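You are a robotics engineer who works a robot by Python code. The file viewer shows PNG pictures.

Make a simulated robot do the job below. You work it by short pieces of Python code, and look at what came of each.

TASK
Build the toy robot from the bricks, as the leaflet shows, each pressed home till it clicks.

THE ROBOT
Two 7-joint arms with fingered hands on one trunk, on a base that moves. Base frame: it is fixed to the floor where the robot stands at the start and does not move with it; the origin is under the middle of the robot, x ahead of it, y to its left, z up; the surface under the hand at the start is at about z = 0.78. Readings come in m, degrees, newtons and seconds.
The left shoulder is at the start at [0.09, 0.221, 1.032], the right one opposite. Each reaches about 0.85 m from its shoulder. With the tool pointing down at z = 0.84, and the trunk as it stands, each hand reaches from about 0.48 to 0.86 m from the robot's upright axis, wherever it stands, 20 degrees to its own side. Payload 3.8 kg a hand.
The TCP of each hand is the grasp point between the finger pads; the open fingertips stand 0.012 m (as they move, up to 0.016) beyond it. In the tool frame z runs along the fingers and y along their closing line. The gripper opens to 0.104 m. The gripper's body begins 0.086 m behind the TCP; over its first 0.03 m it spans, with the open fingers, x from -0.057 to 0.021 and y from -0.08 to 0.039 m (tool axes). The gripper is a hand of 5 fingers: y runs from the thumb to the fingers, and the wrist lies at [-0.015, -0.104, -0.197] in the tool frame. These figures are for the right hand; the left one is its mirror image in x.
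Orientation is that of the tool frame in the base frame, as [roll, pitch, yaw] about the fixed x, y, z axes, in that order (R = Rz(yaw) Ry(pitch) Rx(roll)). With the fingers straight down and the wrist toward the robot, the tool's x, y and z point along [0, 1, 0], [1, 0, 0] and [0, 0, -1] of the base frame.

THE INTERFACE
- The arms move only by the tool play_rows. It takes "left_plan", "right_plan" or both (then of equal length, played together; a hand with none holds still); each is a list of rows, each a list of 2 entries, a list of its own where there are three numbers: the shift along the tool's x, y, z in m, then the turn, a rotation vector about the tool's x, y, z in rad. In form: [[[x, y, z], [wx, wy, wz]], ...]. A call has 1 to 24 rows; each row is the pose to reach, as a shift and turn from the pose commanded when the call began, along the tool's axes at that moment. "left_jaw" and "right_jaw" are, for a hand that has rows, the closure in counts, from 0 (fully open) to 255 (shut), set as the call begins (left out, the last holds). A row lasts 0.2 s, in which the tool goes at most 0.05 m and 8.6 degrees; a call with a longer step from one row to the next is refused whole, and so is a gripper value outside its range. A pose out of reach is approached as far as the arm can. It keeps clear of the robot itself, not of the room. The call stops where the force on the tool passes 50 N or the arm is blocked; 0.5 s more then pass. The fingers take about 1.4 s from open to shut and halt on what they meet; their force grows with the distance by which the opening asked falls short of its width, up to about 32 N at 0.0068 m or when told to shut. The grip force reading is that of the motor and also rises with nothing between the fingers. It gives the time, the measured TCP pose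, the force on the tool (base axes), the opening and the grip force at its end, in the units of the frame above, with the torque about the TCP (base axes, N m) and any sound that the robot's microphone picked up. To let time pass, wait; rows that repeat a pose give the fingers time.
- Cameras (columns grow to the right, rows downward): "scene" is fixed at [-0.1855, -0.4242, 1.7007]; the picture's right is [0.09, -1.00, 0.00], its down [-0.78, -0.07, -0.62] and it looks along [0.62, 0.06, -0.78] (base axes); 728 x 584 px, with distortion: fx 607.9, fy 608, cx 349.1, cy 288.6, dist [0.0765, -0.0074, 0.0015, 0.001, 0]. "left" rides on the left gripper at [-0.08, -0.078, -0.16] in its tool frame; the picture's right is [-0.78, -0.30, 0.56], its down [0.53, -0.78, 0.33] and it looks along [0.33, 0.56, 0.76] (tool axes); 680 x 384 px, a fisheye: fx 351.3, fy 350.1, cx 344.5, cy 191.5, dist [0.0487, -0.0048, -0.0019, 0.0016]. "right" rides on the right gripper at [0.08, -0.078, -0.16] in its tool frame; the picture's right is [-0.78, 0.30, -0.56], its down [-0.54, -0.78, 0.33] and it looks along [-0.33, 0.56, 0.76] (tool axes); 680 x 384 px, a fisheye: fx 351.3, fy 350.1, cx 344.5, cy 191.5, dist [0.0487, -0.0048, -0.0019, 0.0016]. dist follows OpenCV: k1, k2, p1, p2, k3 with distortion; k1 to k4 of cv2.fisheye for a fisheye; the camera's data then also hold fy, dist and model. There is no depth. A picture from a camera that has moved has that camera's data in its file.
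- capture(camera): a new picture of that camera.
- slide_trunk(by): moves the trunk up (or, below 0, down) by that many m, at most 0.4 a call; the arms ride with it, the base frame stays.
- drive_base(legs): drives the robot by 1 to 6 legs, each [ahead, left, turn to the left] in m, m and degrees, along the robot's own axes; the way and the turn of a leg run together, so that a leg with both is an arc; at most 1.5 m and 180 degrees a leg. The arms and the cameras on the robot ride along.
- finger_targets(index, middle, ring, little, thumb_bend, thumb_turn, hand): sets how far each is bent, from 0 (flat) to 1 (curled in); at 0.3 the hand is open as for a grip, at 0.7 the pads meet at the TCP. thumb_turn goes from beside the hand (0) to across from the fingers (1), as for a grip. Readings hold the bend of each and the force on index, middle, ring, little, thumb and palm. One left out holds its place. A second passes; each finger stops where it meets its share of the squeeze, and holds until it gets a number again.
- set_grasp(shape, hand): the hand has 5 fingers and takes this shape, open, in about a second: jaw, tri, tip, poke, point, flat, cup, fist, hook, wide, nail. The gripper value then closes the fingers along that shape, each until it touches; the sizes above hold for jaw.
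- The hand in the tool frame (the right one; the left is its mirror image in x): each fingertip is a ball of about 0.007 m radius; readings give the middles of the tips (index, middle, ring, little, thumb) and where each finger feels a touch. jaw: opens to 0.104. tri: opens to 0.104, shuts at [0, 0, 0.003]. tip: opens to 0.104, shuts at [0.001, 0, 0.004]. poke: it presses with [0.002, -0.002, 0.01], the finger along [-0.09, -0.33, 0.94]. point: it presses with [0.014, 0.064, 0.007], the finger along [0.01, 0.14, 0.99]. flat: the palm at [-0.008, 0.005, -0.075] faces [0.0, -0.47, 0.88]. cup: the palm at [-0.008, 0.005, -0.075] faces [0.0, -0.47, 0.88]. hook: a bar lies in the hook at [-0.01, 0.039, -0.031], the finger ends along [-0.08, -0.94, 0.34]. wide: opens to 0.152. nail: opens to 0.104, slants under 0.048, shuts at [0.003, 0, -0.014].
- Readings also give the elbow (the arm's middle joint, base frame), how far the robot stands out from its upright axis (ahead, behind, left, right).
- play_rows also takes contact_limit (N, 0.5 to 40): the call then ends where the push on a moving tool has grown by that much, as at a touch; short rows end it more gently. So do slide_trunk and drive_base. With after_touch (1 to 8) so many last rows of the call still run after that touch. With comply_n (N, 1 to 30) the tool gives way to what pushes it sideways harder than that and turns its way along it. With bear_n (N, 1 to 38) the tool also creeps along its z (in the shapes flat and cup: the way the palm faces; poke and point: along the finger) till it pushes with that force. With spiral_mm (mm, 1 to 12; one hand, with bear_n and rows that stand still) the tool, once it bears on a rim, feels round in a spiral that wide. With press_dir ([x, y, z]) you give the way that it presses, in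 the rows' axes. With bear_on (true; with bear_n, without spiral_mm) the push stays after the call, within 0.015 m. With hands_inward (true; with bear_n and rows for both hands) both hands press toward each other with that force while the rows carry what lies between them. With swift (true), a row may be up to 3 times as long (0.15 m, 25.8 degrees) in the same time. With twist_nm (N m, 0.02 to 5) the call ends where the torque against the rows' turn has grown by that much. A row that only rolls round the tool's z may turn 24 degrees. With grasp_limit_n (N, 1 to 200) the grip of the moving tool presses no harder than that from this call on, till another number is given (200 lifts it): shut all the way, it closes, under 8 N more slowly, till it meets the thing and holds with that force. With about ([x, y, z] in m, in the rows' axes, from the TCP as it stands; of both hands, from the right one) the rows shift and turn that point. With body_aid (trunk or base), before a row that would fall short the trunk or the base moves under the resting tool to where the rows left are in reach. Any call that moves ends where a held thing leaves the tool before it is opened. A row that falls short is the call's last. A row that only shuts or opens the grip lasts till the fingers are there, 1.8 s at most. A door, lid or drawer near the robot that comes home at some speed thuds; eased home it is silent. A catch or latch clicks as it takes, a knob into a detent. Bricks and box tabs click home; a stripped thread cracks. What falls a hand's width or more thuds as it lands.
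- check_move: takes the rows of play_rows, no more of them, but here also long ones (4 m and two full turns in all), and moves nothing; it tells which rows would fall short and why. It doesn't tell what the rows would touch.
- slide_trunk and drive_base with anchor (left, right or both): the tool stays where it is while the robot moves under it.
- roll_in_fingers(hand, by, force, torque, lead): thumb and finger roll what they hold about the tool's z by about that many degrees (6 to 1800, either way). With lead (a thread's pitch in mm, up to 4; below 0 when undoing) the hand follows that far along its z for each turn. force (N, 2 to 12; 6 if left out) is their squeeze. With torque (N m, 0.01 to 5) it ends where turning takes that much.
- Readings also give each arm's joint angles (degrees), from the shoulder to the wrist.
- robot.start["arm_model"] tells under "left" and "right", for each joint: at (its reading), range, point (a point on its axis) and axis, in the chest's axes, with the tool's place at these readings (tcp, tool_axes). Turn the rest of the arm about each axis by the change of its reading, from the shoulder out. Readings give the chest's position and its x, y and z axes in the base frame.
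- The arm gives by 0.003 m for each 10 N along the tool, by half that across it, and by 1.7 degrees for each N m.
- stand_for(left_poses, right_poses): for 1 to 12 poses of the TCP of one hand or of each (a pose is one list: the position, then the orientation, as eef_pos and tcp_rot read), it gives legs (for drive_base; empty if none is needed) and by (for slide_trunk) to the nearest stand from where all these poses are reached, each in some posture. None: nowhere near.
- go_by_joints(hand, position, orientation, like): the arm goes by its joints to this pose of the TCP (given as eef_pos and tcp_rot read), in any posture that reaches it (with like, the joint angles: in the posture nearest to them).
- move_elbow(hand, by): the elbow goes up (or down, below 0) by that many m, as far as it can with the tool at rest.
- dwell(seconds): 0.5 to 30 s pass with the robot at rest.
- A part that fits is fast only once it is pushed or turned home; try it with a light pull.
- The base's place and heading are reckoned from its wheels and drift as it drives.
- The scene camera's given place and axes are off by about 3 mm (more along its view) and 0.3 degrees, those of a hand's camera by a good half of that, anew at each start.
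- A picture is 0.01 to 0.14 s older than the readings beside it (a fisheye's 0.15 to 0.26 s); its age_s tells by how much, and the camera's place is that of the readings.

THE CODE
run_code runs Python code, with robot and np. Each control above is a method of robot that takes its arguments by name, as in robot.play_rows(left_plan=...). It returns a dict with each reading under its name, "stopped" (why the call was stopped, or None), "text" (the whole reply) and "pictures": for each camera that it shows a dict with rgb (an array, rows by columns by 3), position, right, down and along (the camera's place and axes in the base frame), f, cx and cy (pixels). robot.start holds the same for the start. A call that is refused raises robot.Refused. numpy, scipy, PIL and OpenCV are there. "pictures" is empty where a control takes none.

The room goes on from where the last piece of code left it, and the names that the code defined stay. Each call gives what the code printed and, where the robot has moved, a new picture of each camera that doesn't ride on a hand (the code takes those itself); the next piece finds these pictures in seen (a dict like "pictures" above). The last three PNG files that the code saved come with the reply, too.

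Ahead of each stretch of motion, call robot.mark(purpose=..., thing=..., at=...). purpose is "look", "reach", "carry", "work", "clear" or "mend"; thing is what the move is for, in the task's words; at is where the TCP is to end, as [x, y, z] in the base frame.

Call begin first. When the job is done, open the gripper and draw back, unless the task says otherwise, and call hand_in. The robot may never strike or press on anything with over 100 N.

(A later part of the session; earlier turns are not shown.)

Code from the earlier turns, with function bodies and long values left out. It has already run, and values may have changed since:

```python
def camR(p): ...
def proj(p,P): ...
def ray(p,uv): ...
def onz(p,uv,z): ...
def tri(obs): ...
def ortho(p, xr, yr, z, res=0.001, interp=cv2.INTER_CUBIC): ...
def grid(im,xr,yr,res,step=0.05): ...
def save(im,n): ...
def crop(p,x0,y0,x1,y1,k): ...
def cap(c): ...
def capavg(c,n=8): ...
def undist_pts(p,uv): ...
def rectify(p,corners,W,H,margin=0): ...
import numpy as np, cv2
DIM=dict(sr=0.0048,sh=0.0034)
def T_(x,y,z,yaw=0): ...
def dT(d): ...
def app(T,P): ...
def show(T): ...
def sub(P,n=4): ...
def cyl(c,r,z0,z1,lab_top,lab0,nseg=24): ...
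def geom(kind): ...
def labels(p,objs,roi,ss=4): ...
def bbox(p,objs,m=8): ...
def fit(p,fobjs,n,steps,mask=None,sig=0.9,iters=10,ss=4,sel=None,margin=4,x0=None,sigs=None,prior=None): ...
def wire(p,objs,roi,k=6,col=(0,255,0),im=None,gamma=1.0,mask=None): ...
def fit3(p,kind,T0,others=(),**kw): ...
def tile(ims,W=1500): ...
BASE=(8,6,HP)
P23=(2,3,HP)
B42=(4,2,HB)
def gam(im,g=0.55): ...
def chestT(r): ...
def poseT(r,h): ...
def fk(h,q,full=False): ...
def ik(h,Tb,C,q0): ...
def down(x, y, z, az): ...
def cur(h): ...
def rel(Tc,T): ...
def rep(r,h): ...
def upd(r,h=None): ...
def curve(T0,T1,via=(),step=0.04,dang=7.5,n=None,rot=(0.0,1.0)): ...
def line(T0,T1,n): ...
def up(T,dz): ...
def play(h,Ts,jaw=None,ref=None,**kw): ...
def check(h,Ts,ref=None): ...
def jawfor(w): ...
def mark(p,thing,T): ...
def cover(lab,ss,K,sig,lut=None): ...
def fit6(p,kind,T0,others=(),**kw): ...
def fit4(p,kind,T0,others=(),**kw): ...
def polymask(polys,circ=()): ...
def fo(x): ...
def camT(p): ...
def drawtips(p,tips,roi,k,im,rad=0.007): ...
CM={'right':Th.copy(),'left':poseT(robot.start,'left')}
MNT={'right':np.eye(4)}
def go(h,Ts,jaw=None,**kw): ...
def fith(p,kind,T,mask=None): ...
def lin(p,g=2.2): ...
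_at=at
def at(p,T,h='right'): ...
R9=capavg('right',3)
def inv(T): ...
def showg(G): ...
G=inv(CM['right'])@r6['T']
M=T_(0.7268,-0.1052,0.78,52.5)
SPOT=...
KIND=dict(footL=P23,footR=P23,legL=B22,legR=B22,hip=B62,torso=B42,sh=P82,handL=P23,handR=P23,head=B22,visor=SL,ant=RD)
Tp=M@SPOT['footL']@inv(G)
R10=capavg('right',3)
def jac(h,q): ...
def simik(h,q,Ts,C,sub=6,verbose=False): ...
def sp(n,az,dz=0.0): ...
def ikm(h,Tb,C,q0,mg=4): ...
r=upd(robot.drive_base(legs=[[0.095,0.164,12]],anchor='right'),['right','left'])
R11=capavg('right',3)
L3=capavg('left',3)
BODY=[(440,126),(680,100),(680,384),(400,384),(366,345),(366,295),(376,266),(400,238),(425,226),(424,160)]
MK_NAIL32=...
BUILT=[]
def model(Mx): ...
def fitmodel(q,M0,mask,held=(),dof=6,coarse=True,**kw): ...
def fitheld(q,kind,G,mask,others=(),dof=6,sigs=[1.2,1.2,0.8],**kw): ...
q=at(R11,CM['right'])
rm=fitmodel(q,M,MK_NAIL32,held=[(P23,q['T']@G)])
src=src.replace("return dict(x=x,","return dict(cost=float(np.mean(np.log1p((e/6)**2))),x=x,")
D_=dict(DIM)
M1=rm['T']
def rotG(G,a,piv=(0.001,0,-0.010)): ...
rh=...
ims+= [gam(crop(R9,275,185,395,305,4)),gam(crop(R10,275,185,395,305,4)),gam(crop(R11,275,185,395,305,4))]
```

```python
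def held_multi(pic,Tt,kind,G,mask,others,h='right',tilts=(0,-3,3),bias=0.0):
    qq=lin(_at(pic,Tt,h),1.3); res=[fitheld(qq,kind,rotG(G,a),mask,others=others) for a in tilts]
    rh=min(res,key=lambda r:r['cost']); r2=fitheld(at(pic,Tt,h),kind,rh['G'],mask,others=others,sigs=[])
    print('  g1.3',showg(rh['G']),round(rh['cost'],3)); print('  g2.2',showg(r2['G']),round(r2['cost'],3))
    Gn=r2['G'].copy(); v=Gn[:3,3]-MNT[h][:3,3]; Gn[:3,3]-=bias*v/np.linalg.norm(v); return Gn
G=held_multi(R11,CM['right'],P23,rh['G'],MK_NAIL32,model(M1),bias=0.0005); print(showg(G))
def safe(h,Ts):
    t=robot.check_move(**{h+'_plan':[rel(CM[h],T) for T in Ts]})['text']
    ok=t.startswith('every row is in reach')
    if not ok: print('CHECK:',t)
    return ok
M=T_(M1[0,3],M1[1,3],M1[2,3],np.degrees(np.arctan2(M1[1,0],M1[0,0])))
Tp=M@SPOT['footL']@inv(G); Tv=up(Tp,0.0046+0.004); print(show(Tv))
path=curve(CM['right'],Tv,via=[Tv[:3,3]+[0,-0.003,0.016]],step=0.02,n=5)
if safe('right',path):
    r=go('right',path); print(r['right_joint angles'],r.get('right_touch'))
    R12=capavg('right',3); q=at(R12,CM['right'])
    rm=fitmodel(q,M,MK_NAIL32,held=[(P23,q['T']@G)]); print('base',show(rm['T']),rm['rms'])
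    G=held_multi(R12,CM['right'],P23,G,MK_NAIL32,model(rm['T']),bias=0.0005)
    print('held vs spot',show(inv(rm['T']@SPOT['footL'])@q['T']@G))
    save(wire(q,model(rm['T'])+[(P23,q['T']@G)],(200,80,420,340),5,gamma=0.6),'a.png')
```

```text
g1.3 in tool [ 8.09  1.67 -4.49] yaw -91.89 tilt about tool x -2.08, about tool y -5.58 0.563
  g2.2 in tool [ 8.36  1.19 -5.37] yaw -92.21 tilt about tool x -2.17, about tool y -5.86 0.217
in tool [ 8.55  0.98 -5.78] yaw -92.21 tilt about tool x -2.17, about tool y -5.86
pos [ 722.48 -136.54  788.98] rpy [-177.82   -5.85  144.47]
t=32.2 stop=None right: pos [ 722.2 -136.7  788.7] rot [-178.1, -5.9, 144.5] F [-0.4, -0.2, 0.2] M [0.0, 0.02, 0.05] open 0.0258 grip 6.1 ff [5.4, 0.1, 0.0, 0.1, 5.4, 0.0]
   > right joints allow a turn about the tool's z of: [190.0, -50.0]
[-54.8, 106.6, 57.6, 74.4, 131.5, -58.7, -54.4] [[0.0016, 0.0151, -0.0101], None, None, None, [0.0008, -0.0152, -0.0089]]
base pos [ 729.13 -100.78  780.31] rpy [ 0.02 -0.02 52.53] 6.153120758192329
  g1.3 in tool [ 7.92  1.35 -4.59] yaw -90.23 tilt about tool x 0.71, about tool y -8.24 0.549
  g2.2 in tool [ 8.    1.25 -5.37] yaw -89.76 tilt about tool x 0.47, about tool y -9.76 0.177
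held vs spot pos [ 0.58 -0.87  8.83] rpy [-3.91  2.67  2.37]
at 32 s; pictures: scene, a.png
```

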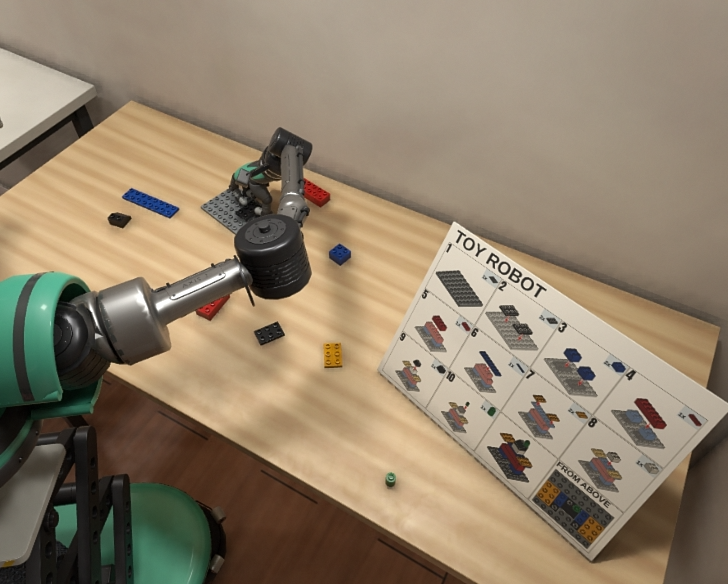

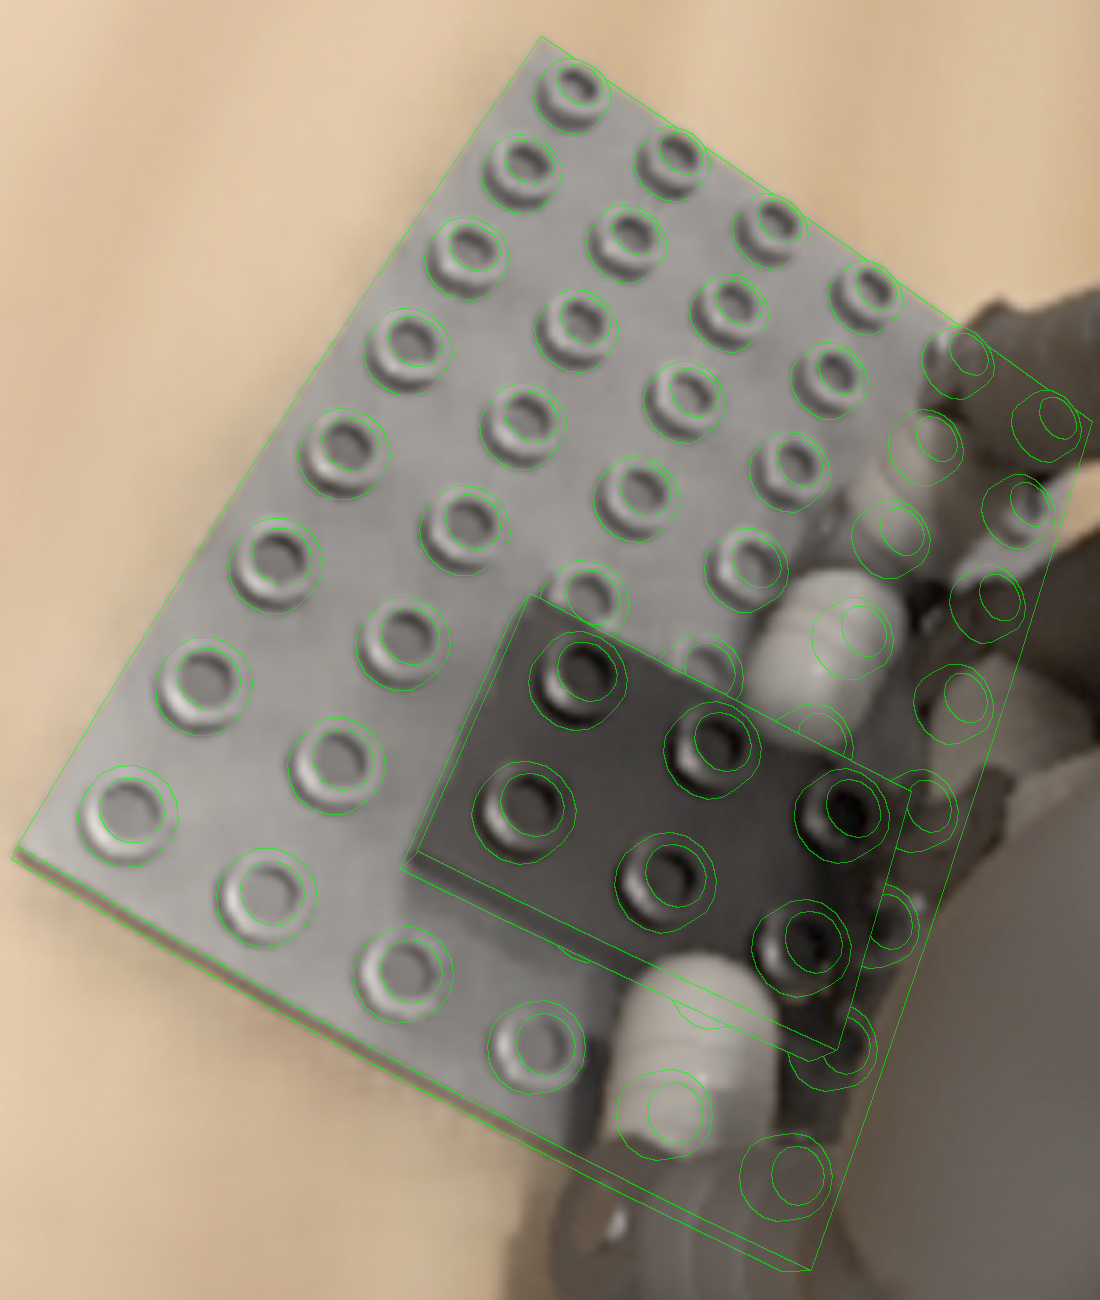

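```python
def flat(T): return T_(T[0,3],T[1,3],T[2,3],np.degrees(np.arctan2(T[1,0],T[0,0])))
M=flat(rm['T'])
G1=rotG(G,3.5); Tp=M@SPOT['footL']@inv(G1); print(show(Tp),show(CM['right']))
mark('work','black 2x3 plate (first foot)',Tp)
path=[up(Tp,0.0075),up(Tp,0.0065)]+[up(Tp,z) for z in (0.0055,0.0045,0.0035,0.0025,0.0015,0.0005,-0.0005)]
r=go('right',path,contact_limit=2.5); print(r.get('right_touch'),r['right_fingertips'])
def relook(h,Tas,kind,G,spot,mask,bias=0.0005,tilts=(0,-3,3),roi=(200,80,420,340),k=4,n=3):
    pic=capavg(h,n); q=at(pic,Tas,h)
    rm=fitmodel(q,M,mask,held=[(kind,Tas@G)]); print('base',show(rm['T']),round(rm['rms'],1))
    Gn=held_multi(pic,Tas,kind,G,mask,model(rm['T']),h=h,bias=bias,tilts=tilts)
    print('held vs spot',show(inv(rm['T']@SPOT[spot])@Tas@Gn))
    save(tile([wire(q,model(rm['T'])+[(kind,Tas@Gn)],roi,k,gamma=0.6),gam(crop(q,270,180,410,320,4),0.6)],1600),'a.png')
    return pic,rm['T'],Gn
Tas=Tp.copy(); Tas[2,3]=cur('right')[2,3]
R13,M1,G2=relook('right',Tas,P23,G1,'footL',MK_NAIL32)
```

```text
pos [ 721.51 -136.53  779.59] rpy [179.53  -6.26 142.34] pos [ 722.48 -136.54  788.98] rpy [-177.82   -5.85  144.47]
t=34.2 stop=stopped in row 7 (right hand): the force on the tool changed by as much as was asked; the commanded pose now lies on the row's line, as far along as the tool got right: pos [ 722.5 -135.7  784.5] rot [179.7, -6.4, 142.3] F [0.5, -0.1, 1.5] M [-0.01, -0.02, -0.01] open 0.0263 grip 6.4 ff [6.3, 0.1, 0.1, 0.0, 6.3, 0.1]
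   > right joints allow a turn about the tool's z of: [190.0, -50.0]
   > stopped in row 7 (right hand): the force on the tool changed by as much as was asked; the commanded pose now lies on the row's line, as far along as the tool got
   !! commanded pose uncertain
[[0.0016, 0.0148, -0.0103], None, None, None, [0.0004, -0.0161, -0.0091]] [[0.0024, 0.0199, -0.0133], [-0.0093, -0.002, -0.0592], [-0.0244, -0.0057, -0.0665], [-0.0372, -0.0047, -0.0709], [0.0035, -0.0221, -0.0153]]
base pos [ 728.32 -101.16  780.52] rpy [-0.07 -0.24 52.62] 6.4
  g1.3 in tool [ 7.82  1.81 -4.39] yaw -89.74 tilt about tool x 0.86, about tool y -6.97 0.496
  g2.2 in tool [ 7.97  1.56 -5.06] yaw -89.57 tilt about tool x 0.17, about tool y -7.44 0.164
held vs spot pos [ 1.14 -0.56  4.04] rpy [-1.11 -0.04  0.09]
at 34 s; pictures: scene, a.png
```

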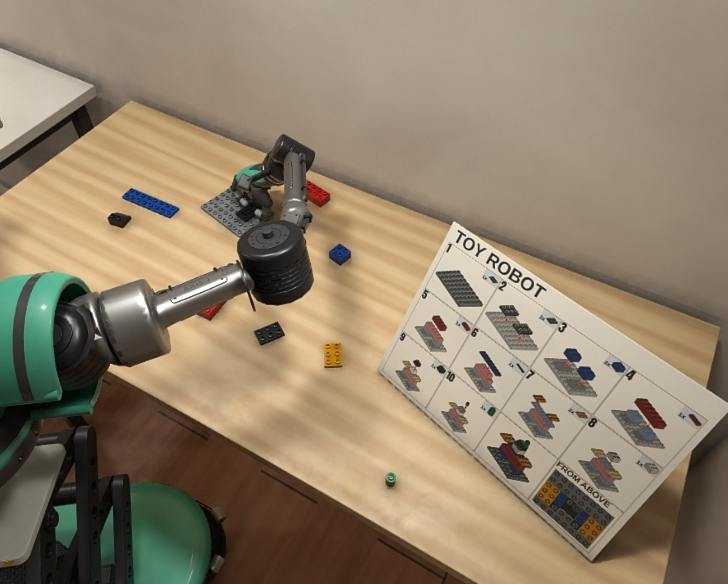

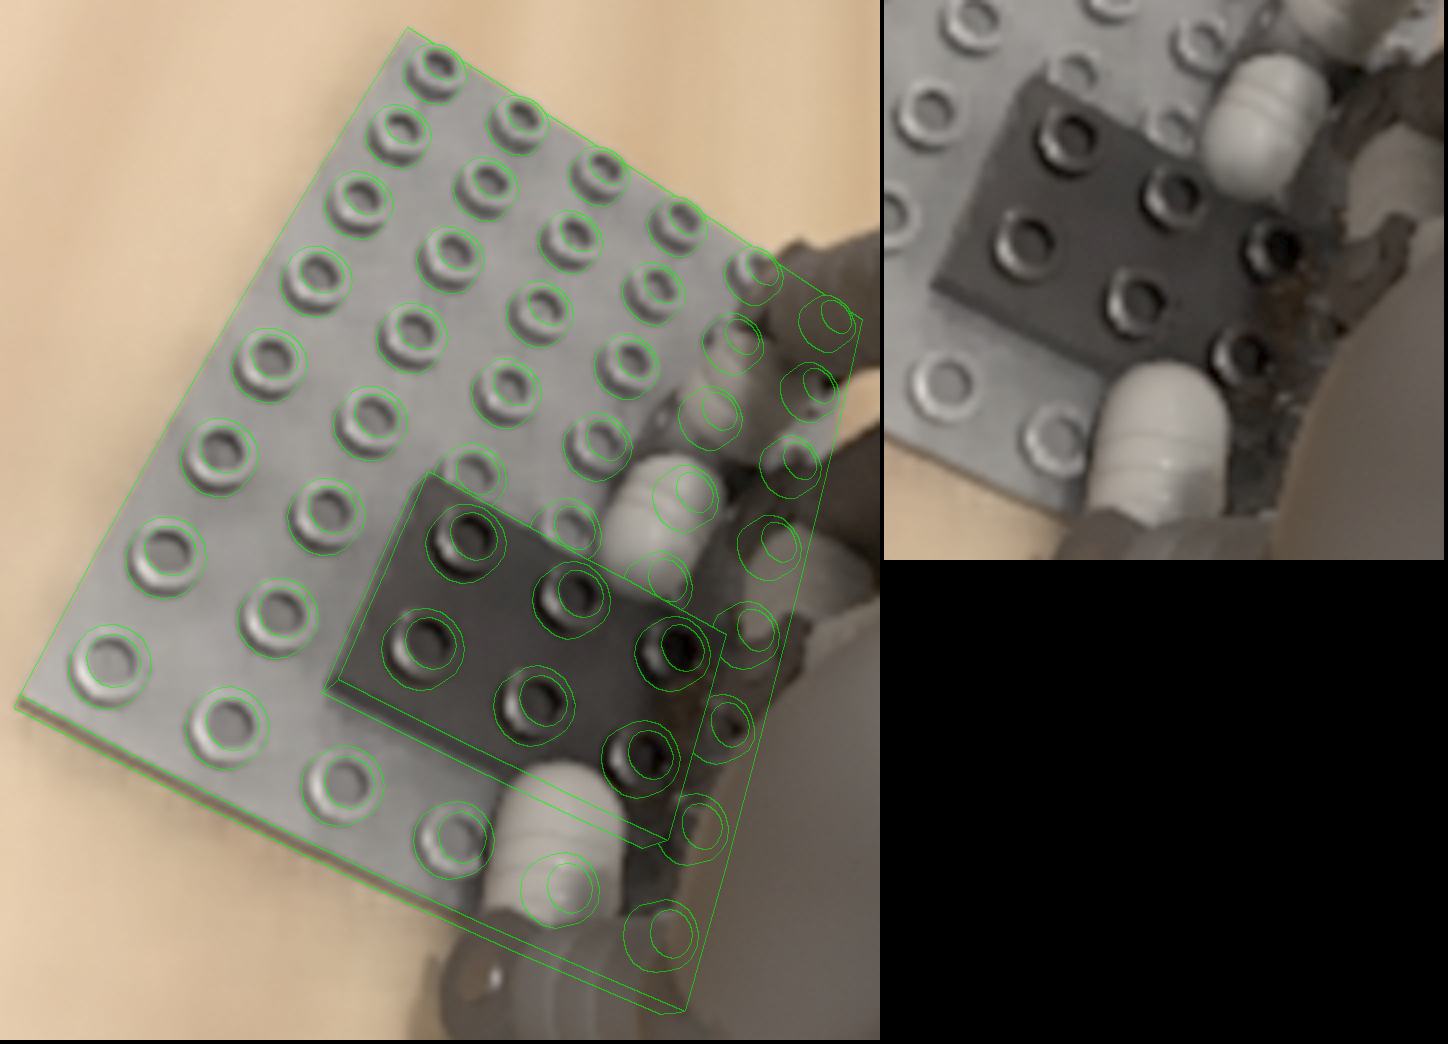

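```python
def nudge(Tc,Mx,dx,dy,dz=0,dyaw=0,about=None):
    d=Mx[:3,:3]@np.array([dx,dy,0]); c=Tc[:3,3] if about is None else about
    return T_(d[0],d[1],dz)@T_(*c)@T_(0,0,0,dyaw)@T_(*(-c))@Tc
CM['right']=Tas.copy(); M=flat(M1); G=G2
Tn=nudge(CM['right'],M,-0.0009,0.0003)
path=[up(CM['right'],0.001),up(Tn,0.0012),up(Tn,0.0012)]+[up(Tn,-z) for z in (0,0.001,0.002,0.003,0.004,0.005)]
r=go('right',path,contact_limit=4); print(r.get('right_touch'),r['right_fingertips'])
Tas=Tn.copy(); Tas[2,3]=cur('right')[2,3]
R14,M1,G2=relook('right',Tas,P23,G,'footL',MK_NAIL32)
```

```text
t=36.2 stop=stopped in row 8 (right hand): the force on the tool changed by as much as was asked; the commanded pose now lies on the row's line, as far along as the tool got right: pos [ 721.2 -138.2  783.2] rot [179.5, -6.3, 142.3] F [-0.5, 0.6, 2.4] M [-0.01, -0.01, 0.0] open 0.0263 grip 6.3 ff [6.5, 0.0, 0.0, 0.0, 6.5, 0.1]
   > right joints allow a turn about the tool's z of: [190.0, -50.0]
   > stopped in row 8 (right hand): the force on the tool changed by as much as was asked; the commanded pose now lies on the row's line, as far along as the tool got
   !! commanded pose uncertain
[[0.0003, 0.0147, -0.0098], None, None, None, [0.0, -0.0152, -0.0088]] [[0.0024, 0.0199, -0.0133], [-0.0093, -0.002, -0.0592], [-0.0244, -0.0057, -0.0665], [-0.0372, -0.0047, -0.0709], [0.0035, -0.0221, -0.0153]]
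base pos [ 728.66 -101.    780.  ] rpy [ 0.13 -0.25 52.51] 6.4
  g1.3 in tool [ 7.55  2.32 -4.38] yaw -89.67 tilt about tool x -1.19, about tool y -7.29 0.493
  g2.2 in tool [ 8.03  1.84 -5.86] yaw -89.39 tilt about tool x -2.78, about tool y -7.79 0.164
held vs spot pos [ 0.2  -0.15  4.1 ] rpy [-1.7  -2.98  0.47]
at 36 s; pictures: scene, a.png
```

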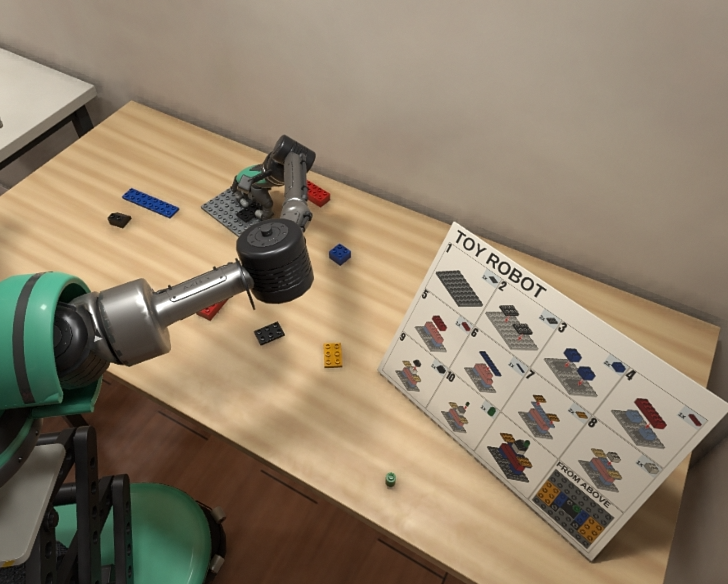

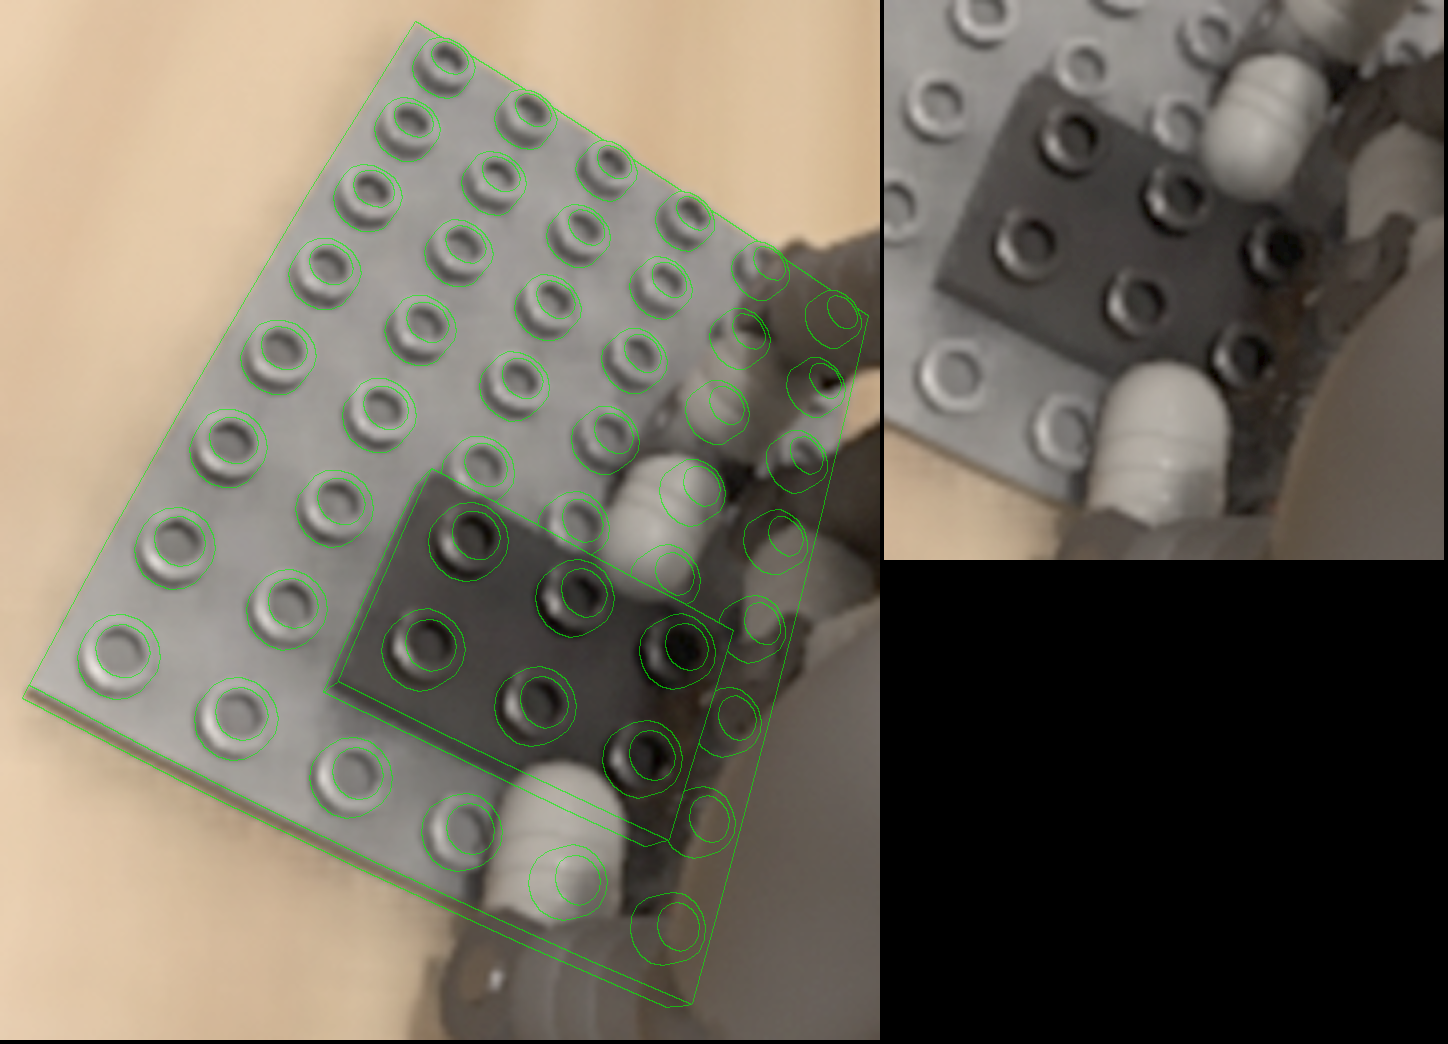

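```python
CM['right']=Tas.copy(); M=flat(M1)
r=go('right',[CM['right']]*5,bear_n=10); print(r.get('right_touch'),r['right_fingertips'])
Tas=CM['right'].copy(); Tas[2,3]=cur('right')[2,3]
R15,M1,G2=relook('right',Tas,P23,G2,'footL',MK_NAIL32)
```

```text
t=37.6 stop=None right: pos [ 720.9 -138.   781.8] rot [179.4, -6.1, 142.1] F [-0.1, -2.4, 9.7] M [0.06, -0.01, -0.06] open 0.027 grip 6.4 ff [11.4, 0.0, 0.0, 0.0, 10.0, 0.0]
   > right joints allow a turn about the tool's z of: [190.0, -50.0]
   !! commanded pose uncertain
[[0.0021, 0.0176, -0.0099], None, None, None, [0.0005, -0.0165, -0.0089]] [[0.0033, 0.02, -0.0143], [-0.0093, -0.002, -0.0592], [-0.0244, -0.0057, -0.0665], [-0.0372, -0.0047, -0.0709], [0.0035, -0.0221, -0.0153]]
base pos [ 728.72 -101.15  779.87] rpy [ 0.2  -0.03 52.58] 5.6
  g1.3 in tool [ 7.8   1.95 -6.36] yaw -89.55 tilt about tool x -1.74, about tool y -6.69 0.473
  g2.2 in tool [ 8.24  1.41 -7.97] yaw -89.42 tilt about tool x -2.23, about tool y -8.18 0.15
held vs spot pos [-0.22  0.04  4.83] rpy [-2.15 -2.65  0.38]
at 38 s; pictures: scene, a.png
```

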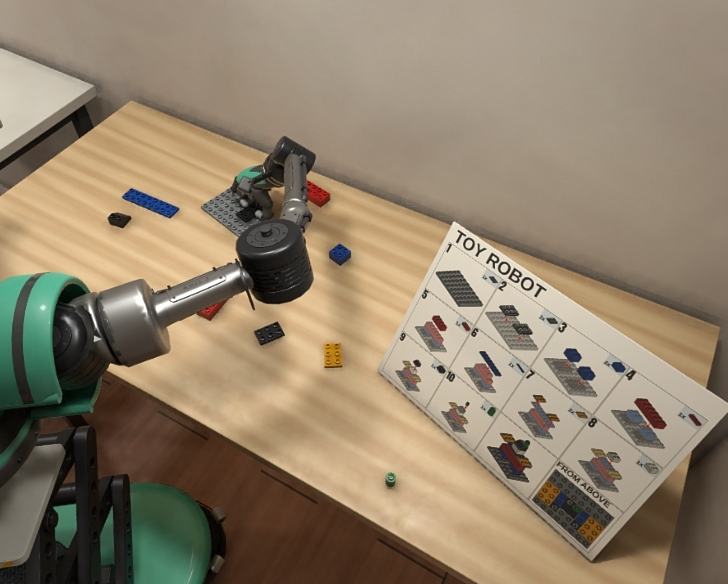

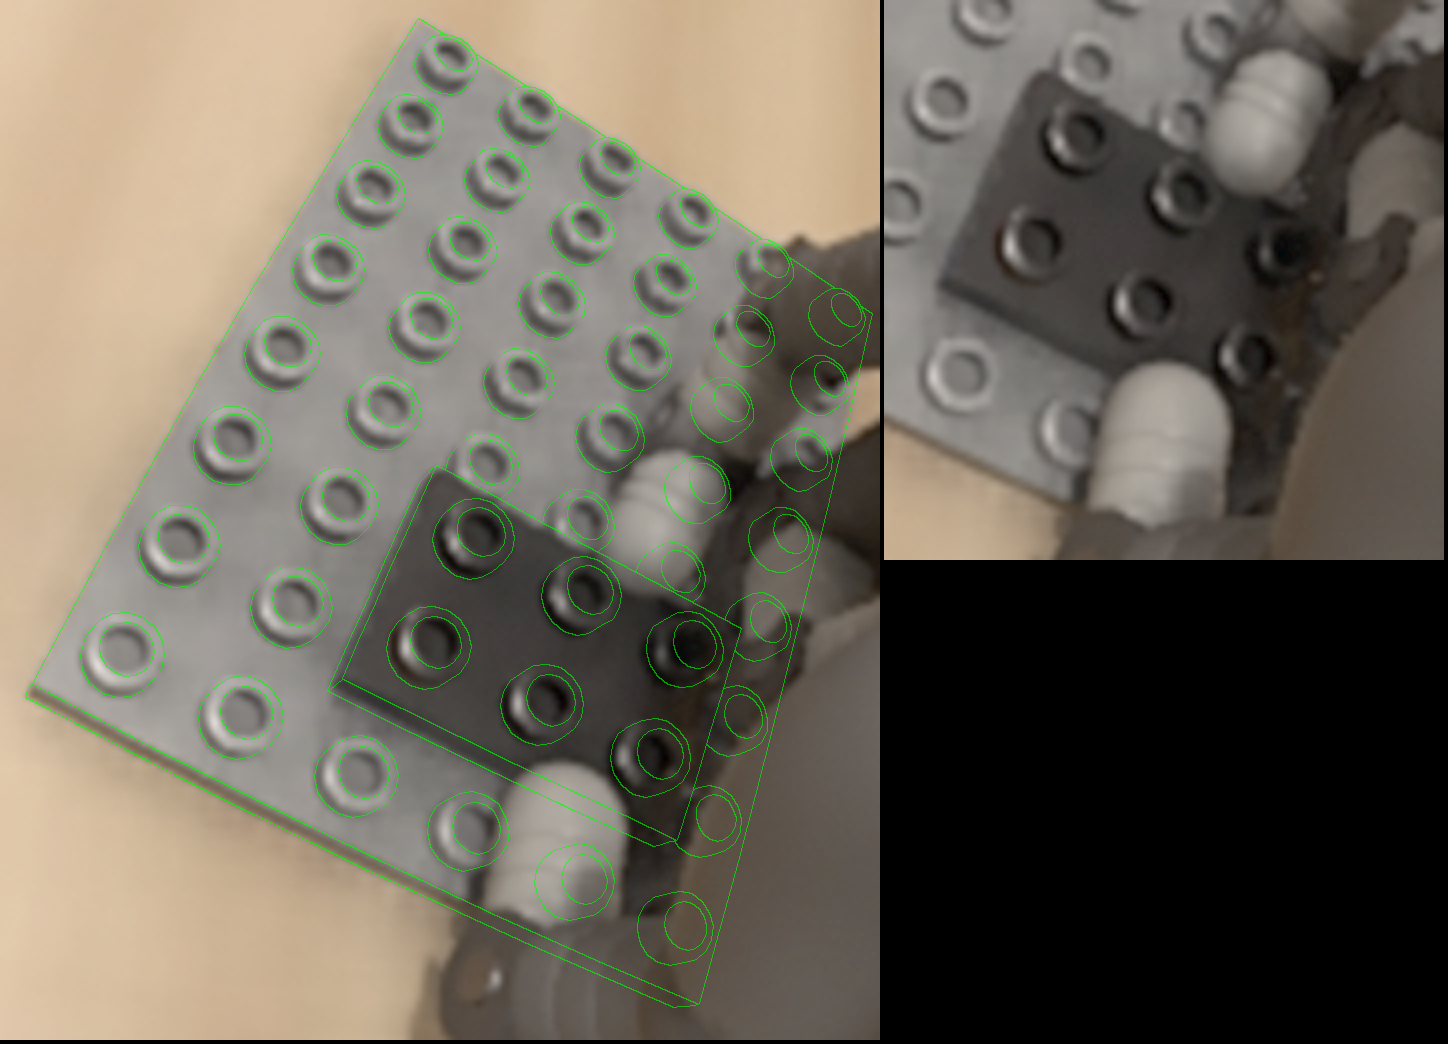

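```python
CM['right']=Tas.copy(); CM['right'][2,3]-=0.003; M=flat(M1)
Pc=(M@SPOT['footL'])[:3,3]
Tk=down(Pc[0],Pc[1],0.824,52.5)@T_(-0.002,0.002,0)
mark('work','black 2x3 plate (first foot)',up(Tk,-0.016))
T0=CM['right']
path=[up(T0,0.001),up(T0,0.003),up(T0,0.006)]+curve(up(T0,0.006),Tk,via=[T0[:3,3]+[0,0,0.035]],n=4)
r=go('right',path,jaw=jawfor(0.040))
r=upd(robot.set_grasp(shape='poke',hand='right'),'right'); print(r['right_fingertips'])
R16=capavg('right',3); save(gam(crop(R16,200,100,480,384,4),0.7),'r.png')
```

```text
t=39.5 stop=None right: pos [ 719.5 -130.3  822.5] rot [179.9, 0.0, 142.5] F [-0.1, -0.5, -0.6] M [-0.01, -0.03, 0.0] open 0.0408 grip 0.1 ff [0.0, 0.0, 0.1, 0.1, 0.0, 0.0]
   > right joints allow a turn about the tool's z of: [210.0, -90.0]
t=41.1 stop=None right: pos [ 719.4 -130.4  822.2] rot [179.8, -0.1, 142.5] F [-0.1, 0.4, 0.2] M [0.0, 0.02, 0.03] open 0.0 grip 0.1 ff [0.1, 0.0, 0.1, 0.0, 0.0, 0.0]
[[0.0007, 0.0052, 0.005], [-0.0089, -0.0048, -0.0449], [-0.0251, -0.0071, -0.0506], [-0.0386, -0.0094, -0.0544], [0.0101, 0.0004, -0.0373]]
at 41 s; pictures: scene, r.png
```

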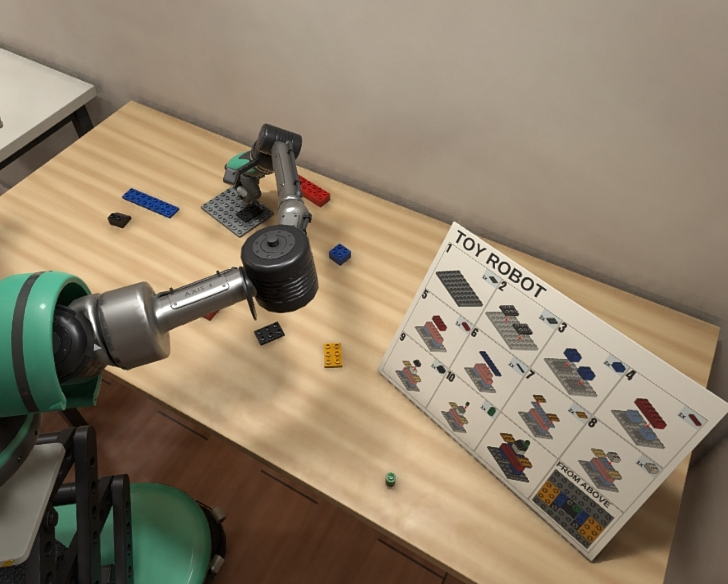

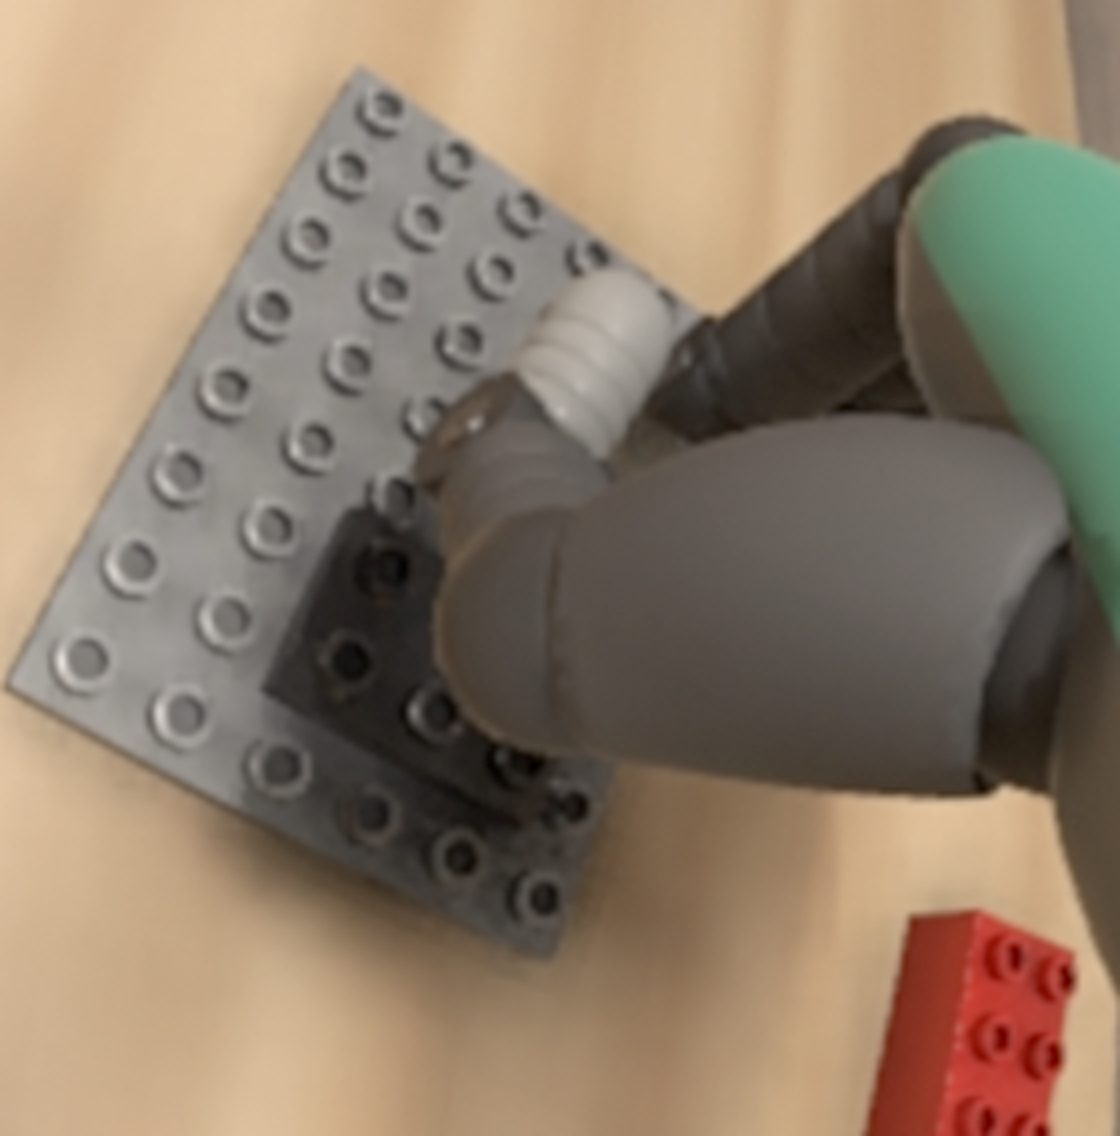

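```python
MK_POKE=polymask([[(302,215),(308,200),(327,188),(335,170),(355,163),(375,178),(425,135),(680,100),(680,384),(465,384),(465,302),(390,300),(335,290),(312,275),(306,250),(308,232)]])
q=at(R16,CM['right'])
Tpl=M@SPOT['footL']@T_(0,0,0.004)
rm=fitmodel(q,M,MK_POKE,held=[(P23,Tpl)],sigs=[2.5,1.7,1.2]); print('base',show(rm['T']),round(rm['rms'],1))
Tpl=rm['T']@SPOT['footL']
for z in (0.003,0.0046):
    rr=fit3(lin(_at(R16,CM['right']),1.3),P23,Tpl@T_(0,0,z),others=model(rm['T']),mask=MK_POKE,sigs=[1.2,1.2,.8],smin=10); print(show(inv(Tpl)@rr['T']),rr['cost'])
save(wire(q,model(rm['T'])+[(P23,rr['T'])],(200,160,380,350),5,gamma=0.55),'a.png')
```

```text
base pos [ 729.27 -101.13  783.2 ] rpy [-0.22  0.   52.36] 6.8
pos [-0.35 -0.48  3.  ] rpy [ 0.    0.   -1.03] 0.42247689818344963
pos [-0.88 -0.07  4.6 ] rpy [ 0.    0.   -1.03] 0.43724245590549476
at 41 s; pictures: a.png
```

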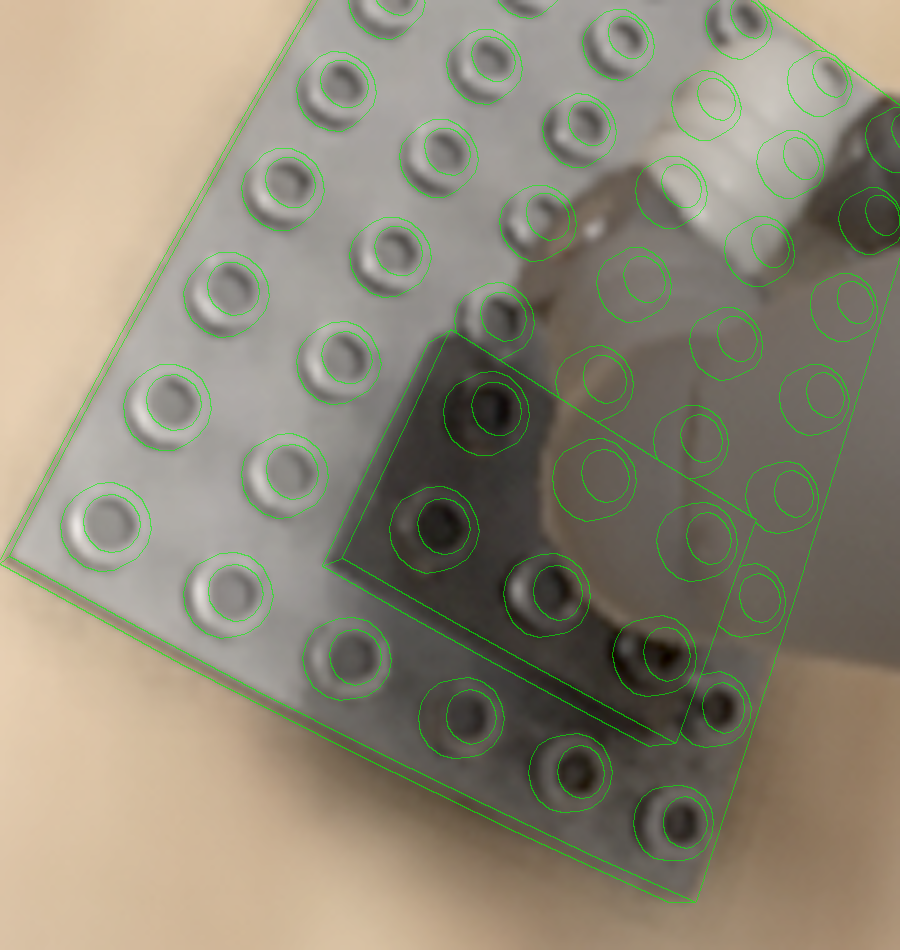

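```python
CM['right'][2,3]-=0.003; M=flat(rm['T']); M[2,3]=0.780
Pc=(M@SPOT['footL'])[:3,3]
Tk=down(Pc[0],Pc[1],0.8125,52.5)@T_(-0.0006,-0.0035,0)
r=go('right',curve(CM['right'],Tk,via=[Tk[:3,3]+[0,0,0.006]],n=3)); print(r.get('right_touch'))
r=go('right',[Tk]*8,bear_n=20,press_dir=[0,0,1]); print(r.get('right_touch'),r['right_fingertips'])
R17=capavg('right',3); save(gam(crop(R17,200,100,480,384,3),0.7),'r.png')
```

```text
t=42.2 stop=None right: pos [ 712.8 -134.6  814.1] rot [179.9, -0.1, 142.5] F [-1.3, 0.5, 0.0] M [0.0, -0.01, -0.01] open 0.0 grip 0.0 ff [0.0, 0.0, 0.0, 0.0, 0.1, 0.1]
   > right joints allow a turn about the tool's z of: [210.0, -100.0]
None
t=44.3 stop=None right: pos [ 715.6 -131.3  802.3] rot [179.3, 0.2, 142.5] F [0.4, 0.6, 19.6] M [0.03, 0.04, -0.01] open 0.0 grip 0.1 ff [22.6, 0.0, 0.1, 0.0, 0.1, 0.0]
   > right joints allow a turn about the tool's z of: [210.0, -90.0]
   > heard: click
   !! commanded pose uncertain
[[0.003, -0.0018, 0.008], None, None, None, None] [[0.0028, -0.0038, 0.0018], [-0.0092, -0.0036, -0.0468], [-0.0255, -0.0068, -0.0565], [-0.037, -0.0081, -0.0615], [0.0053, -0.0043, -0.0414]]
at 44 s; pictures: scene, r.png
```

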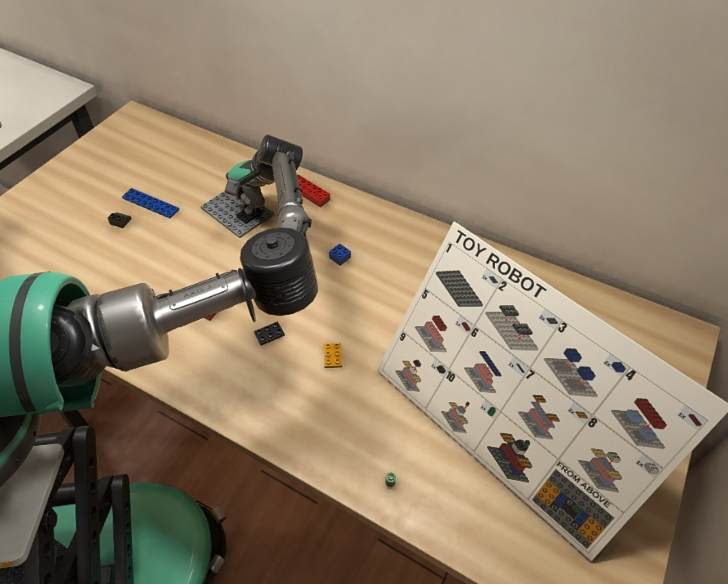

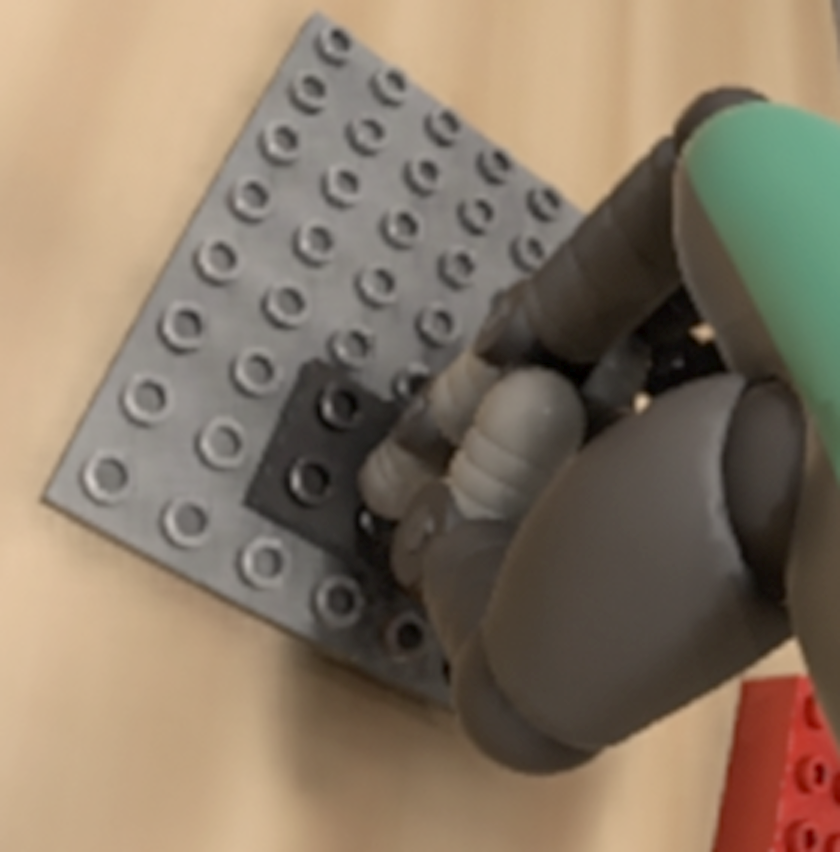

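```python
BUILT=['footL']
CM['right']=Tk.copy(); CM['right'][2,3]=0.8015
OFF=np.array([M[0,3]-0.7289,M[1,3]+0.1010])   # from the left camera's first measure to my present frame
print(OFF)
POS=dict(blackA=(0.4216,-0.2261,33.5),blueA=(0.4742,0.0206,6.9),blueB=(0.6205,-0.3343,52.6),red6=(0.7997,-0.2476,54.7),red4=(0.4756,-0.1096,-22.9),blue8=(0.732,0.0875,67.3),yelA=(0.3855,-0.3465,98.9),white=(0.676,-0.567,54),slope=(0.6752,0.1345,75.2))
def where(k): x,y,a=POS[k]; return T_(x+OFF[0],y+OFF[1],0.78,a)
Tb=where('blackA'); Th=down(Tb[0,3],Tb[1,3],0.83,33.5)@T_(-0.001,-0.0005,0)
path=curve(CM['right'],Th,via=[CM['right'][:3,3]+[0,0,0.07],(0.56,-0.18,0.89),Th[:3,3]+[0,0,0.04]])
if safe('right',path):
    mark('reach','black 2x3 plate (second foot)',up(Th,-0.057))
    r=go('right',path); print(r['right_joint angles'],r['right_elbow'])
    r=upd(robot.set_grasp(shape='nail',hand='right'),'right'); print(r['right_fingertips'])
    R18=capavg('right',3); save(crop(R18,0,0,680,384,2),'r.png')
```

```text
[ 0.0004 -0.0001]
t=47.2 stop=None right: pos [ 420.1 -227.   818.4] rot [-179.8, 0.0, 123.7] F [0.4, -0.2, -0.5] M [-0.03, 0.03, -0.01] open 0.0 grip 0.1 ff [0.0, 0.0, 0.0, 0.0, 0.0, 0.0]
   > right joints allow a turn about the tool's z of: [30.0, -110.0]
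[-37.2, 26.8, 78.9, 132.8, 93.9, -87.8, -38.1] [0.0516, -0.2187, 0.8814]
t=48.1 stop=None right: pos [ 420.  -226.8  818.4] rot [-179.8, 0.0, 123.7] F [-0.7, 0.5, -0.5] M [0.01, 0.01, 0.01] open 0.0963 grip 0.1 ff [0.1, 0.0, 0.1, 0.1, 0.0, 0.0]
[[-0.0002, 0.0572, 0.0035], [-0.0092, -0.0036, -0.0468], [-0.0255, -0.0068, -0.0565], [-0.0359, -0.0079, -0.0614], [-0.0008, -0.0579, 0.0024]]
at 48 s; pictures: scene, r.png
```

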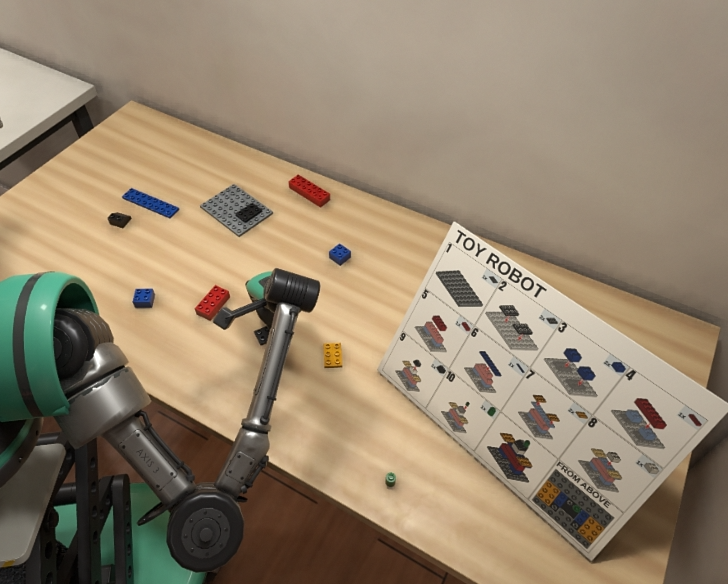

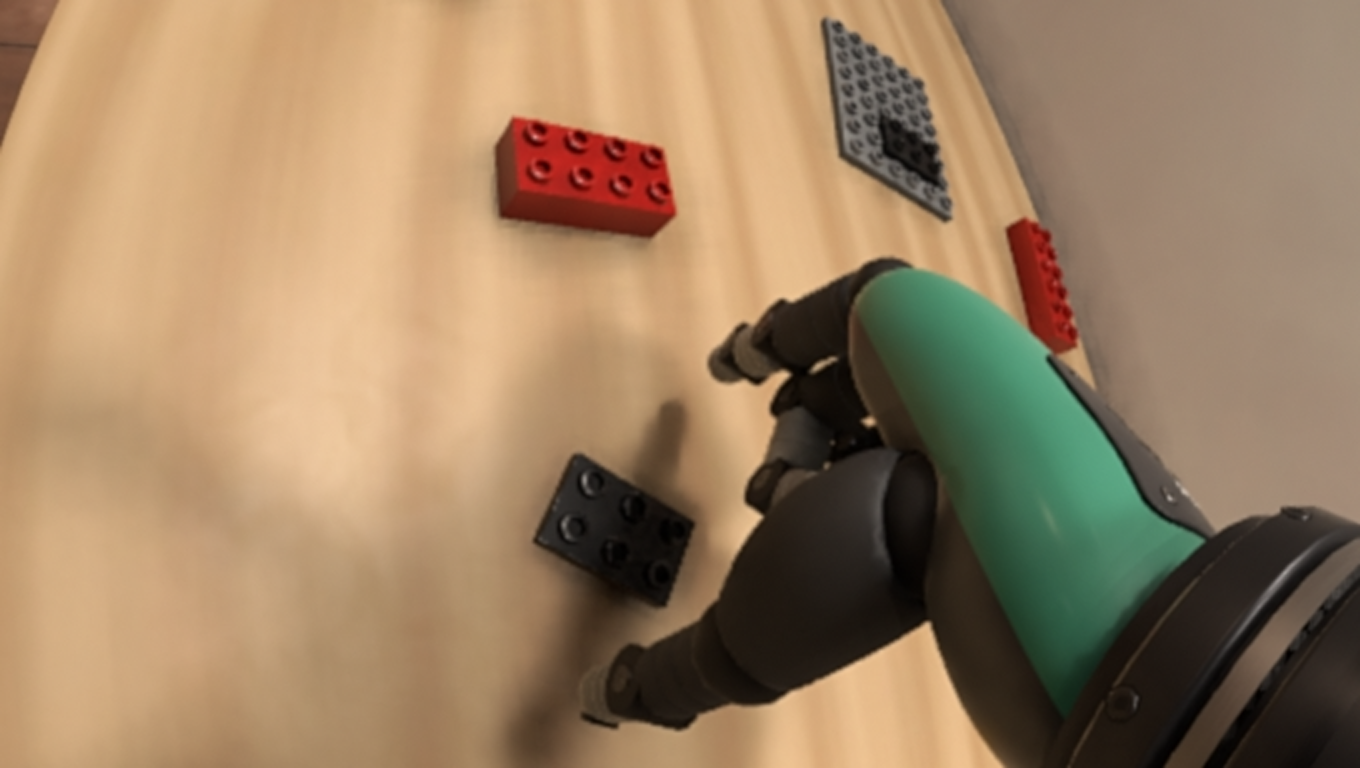

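```python
CM['right'][2,3]=0.8185
q=at(R18,CM['right'])
rr=fit3(q,P23,where('blackA')); print(show(rr['T']),rr['rms']); r4=fit4(q,P23,rr['T'],sigs=[1]); print(show(r4['T']))
r2=fit3(q,B42,where('red4')); r2=fit6(q,B42,r2['T'],sigs=[1]); print('red4',show(r2['T']))
rm=fitmodel(q,M,None,dof=3); print('base',show(rm['T']))
save(tile([wire(q,rr['objs'],rr['roi'],5,gamma=0.6),wire(q,model(rm['T']),rm['roi'],6,gamma=0.6)]),'a.png')
Tb=rr['T']; yaw=np.degrees(np.arctan2(Tb[1,0],Tb[0,0]))
Tg=down(Tb[0,3],Tb[1,3],0.778,yaw)@T_(-0.0008,-0.0008,0)
ok=safe('right',curve(CM['right'],Tg,via=[Tg[:3,3]+[0,0,0.03]],n=7)); print(ok)
```

```text
pos [ 424.   -226.58  780.  ] rpy [ 0.    0.   33.74] 4.022053427369585
pos [ 424.51 -226.68  779.06] rpy [ 0.    0.   33.86]
red4 pos [ 479.09 -110.19  779.79] rpy [  0.4   -0.55 -23.03]
base pos [737.18 -99.45 780.  ] rpy [ 0.    0.   52.32]
True
at 48 s; pictures: scene, a.png
```

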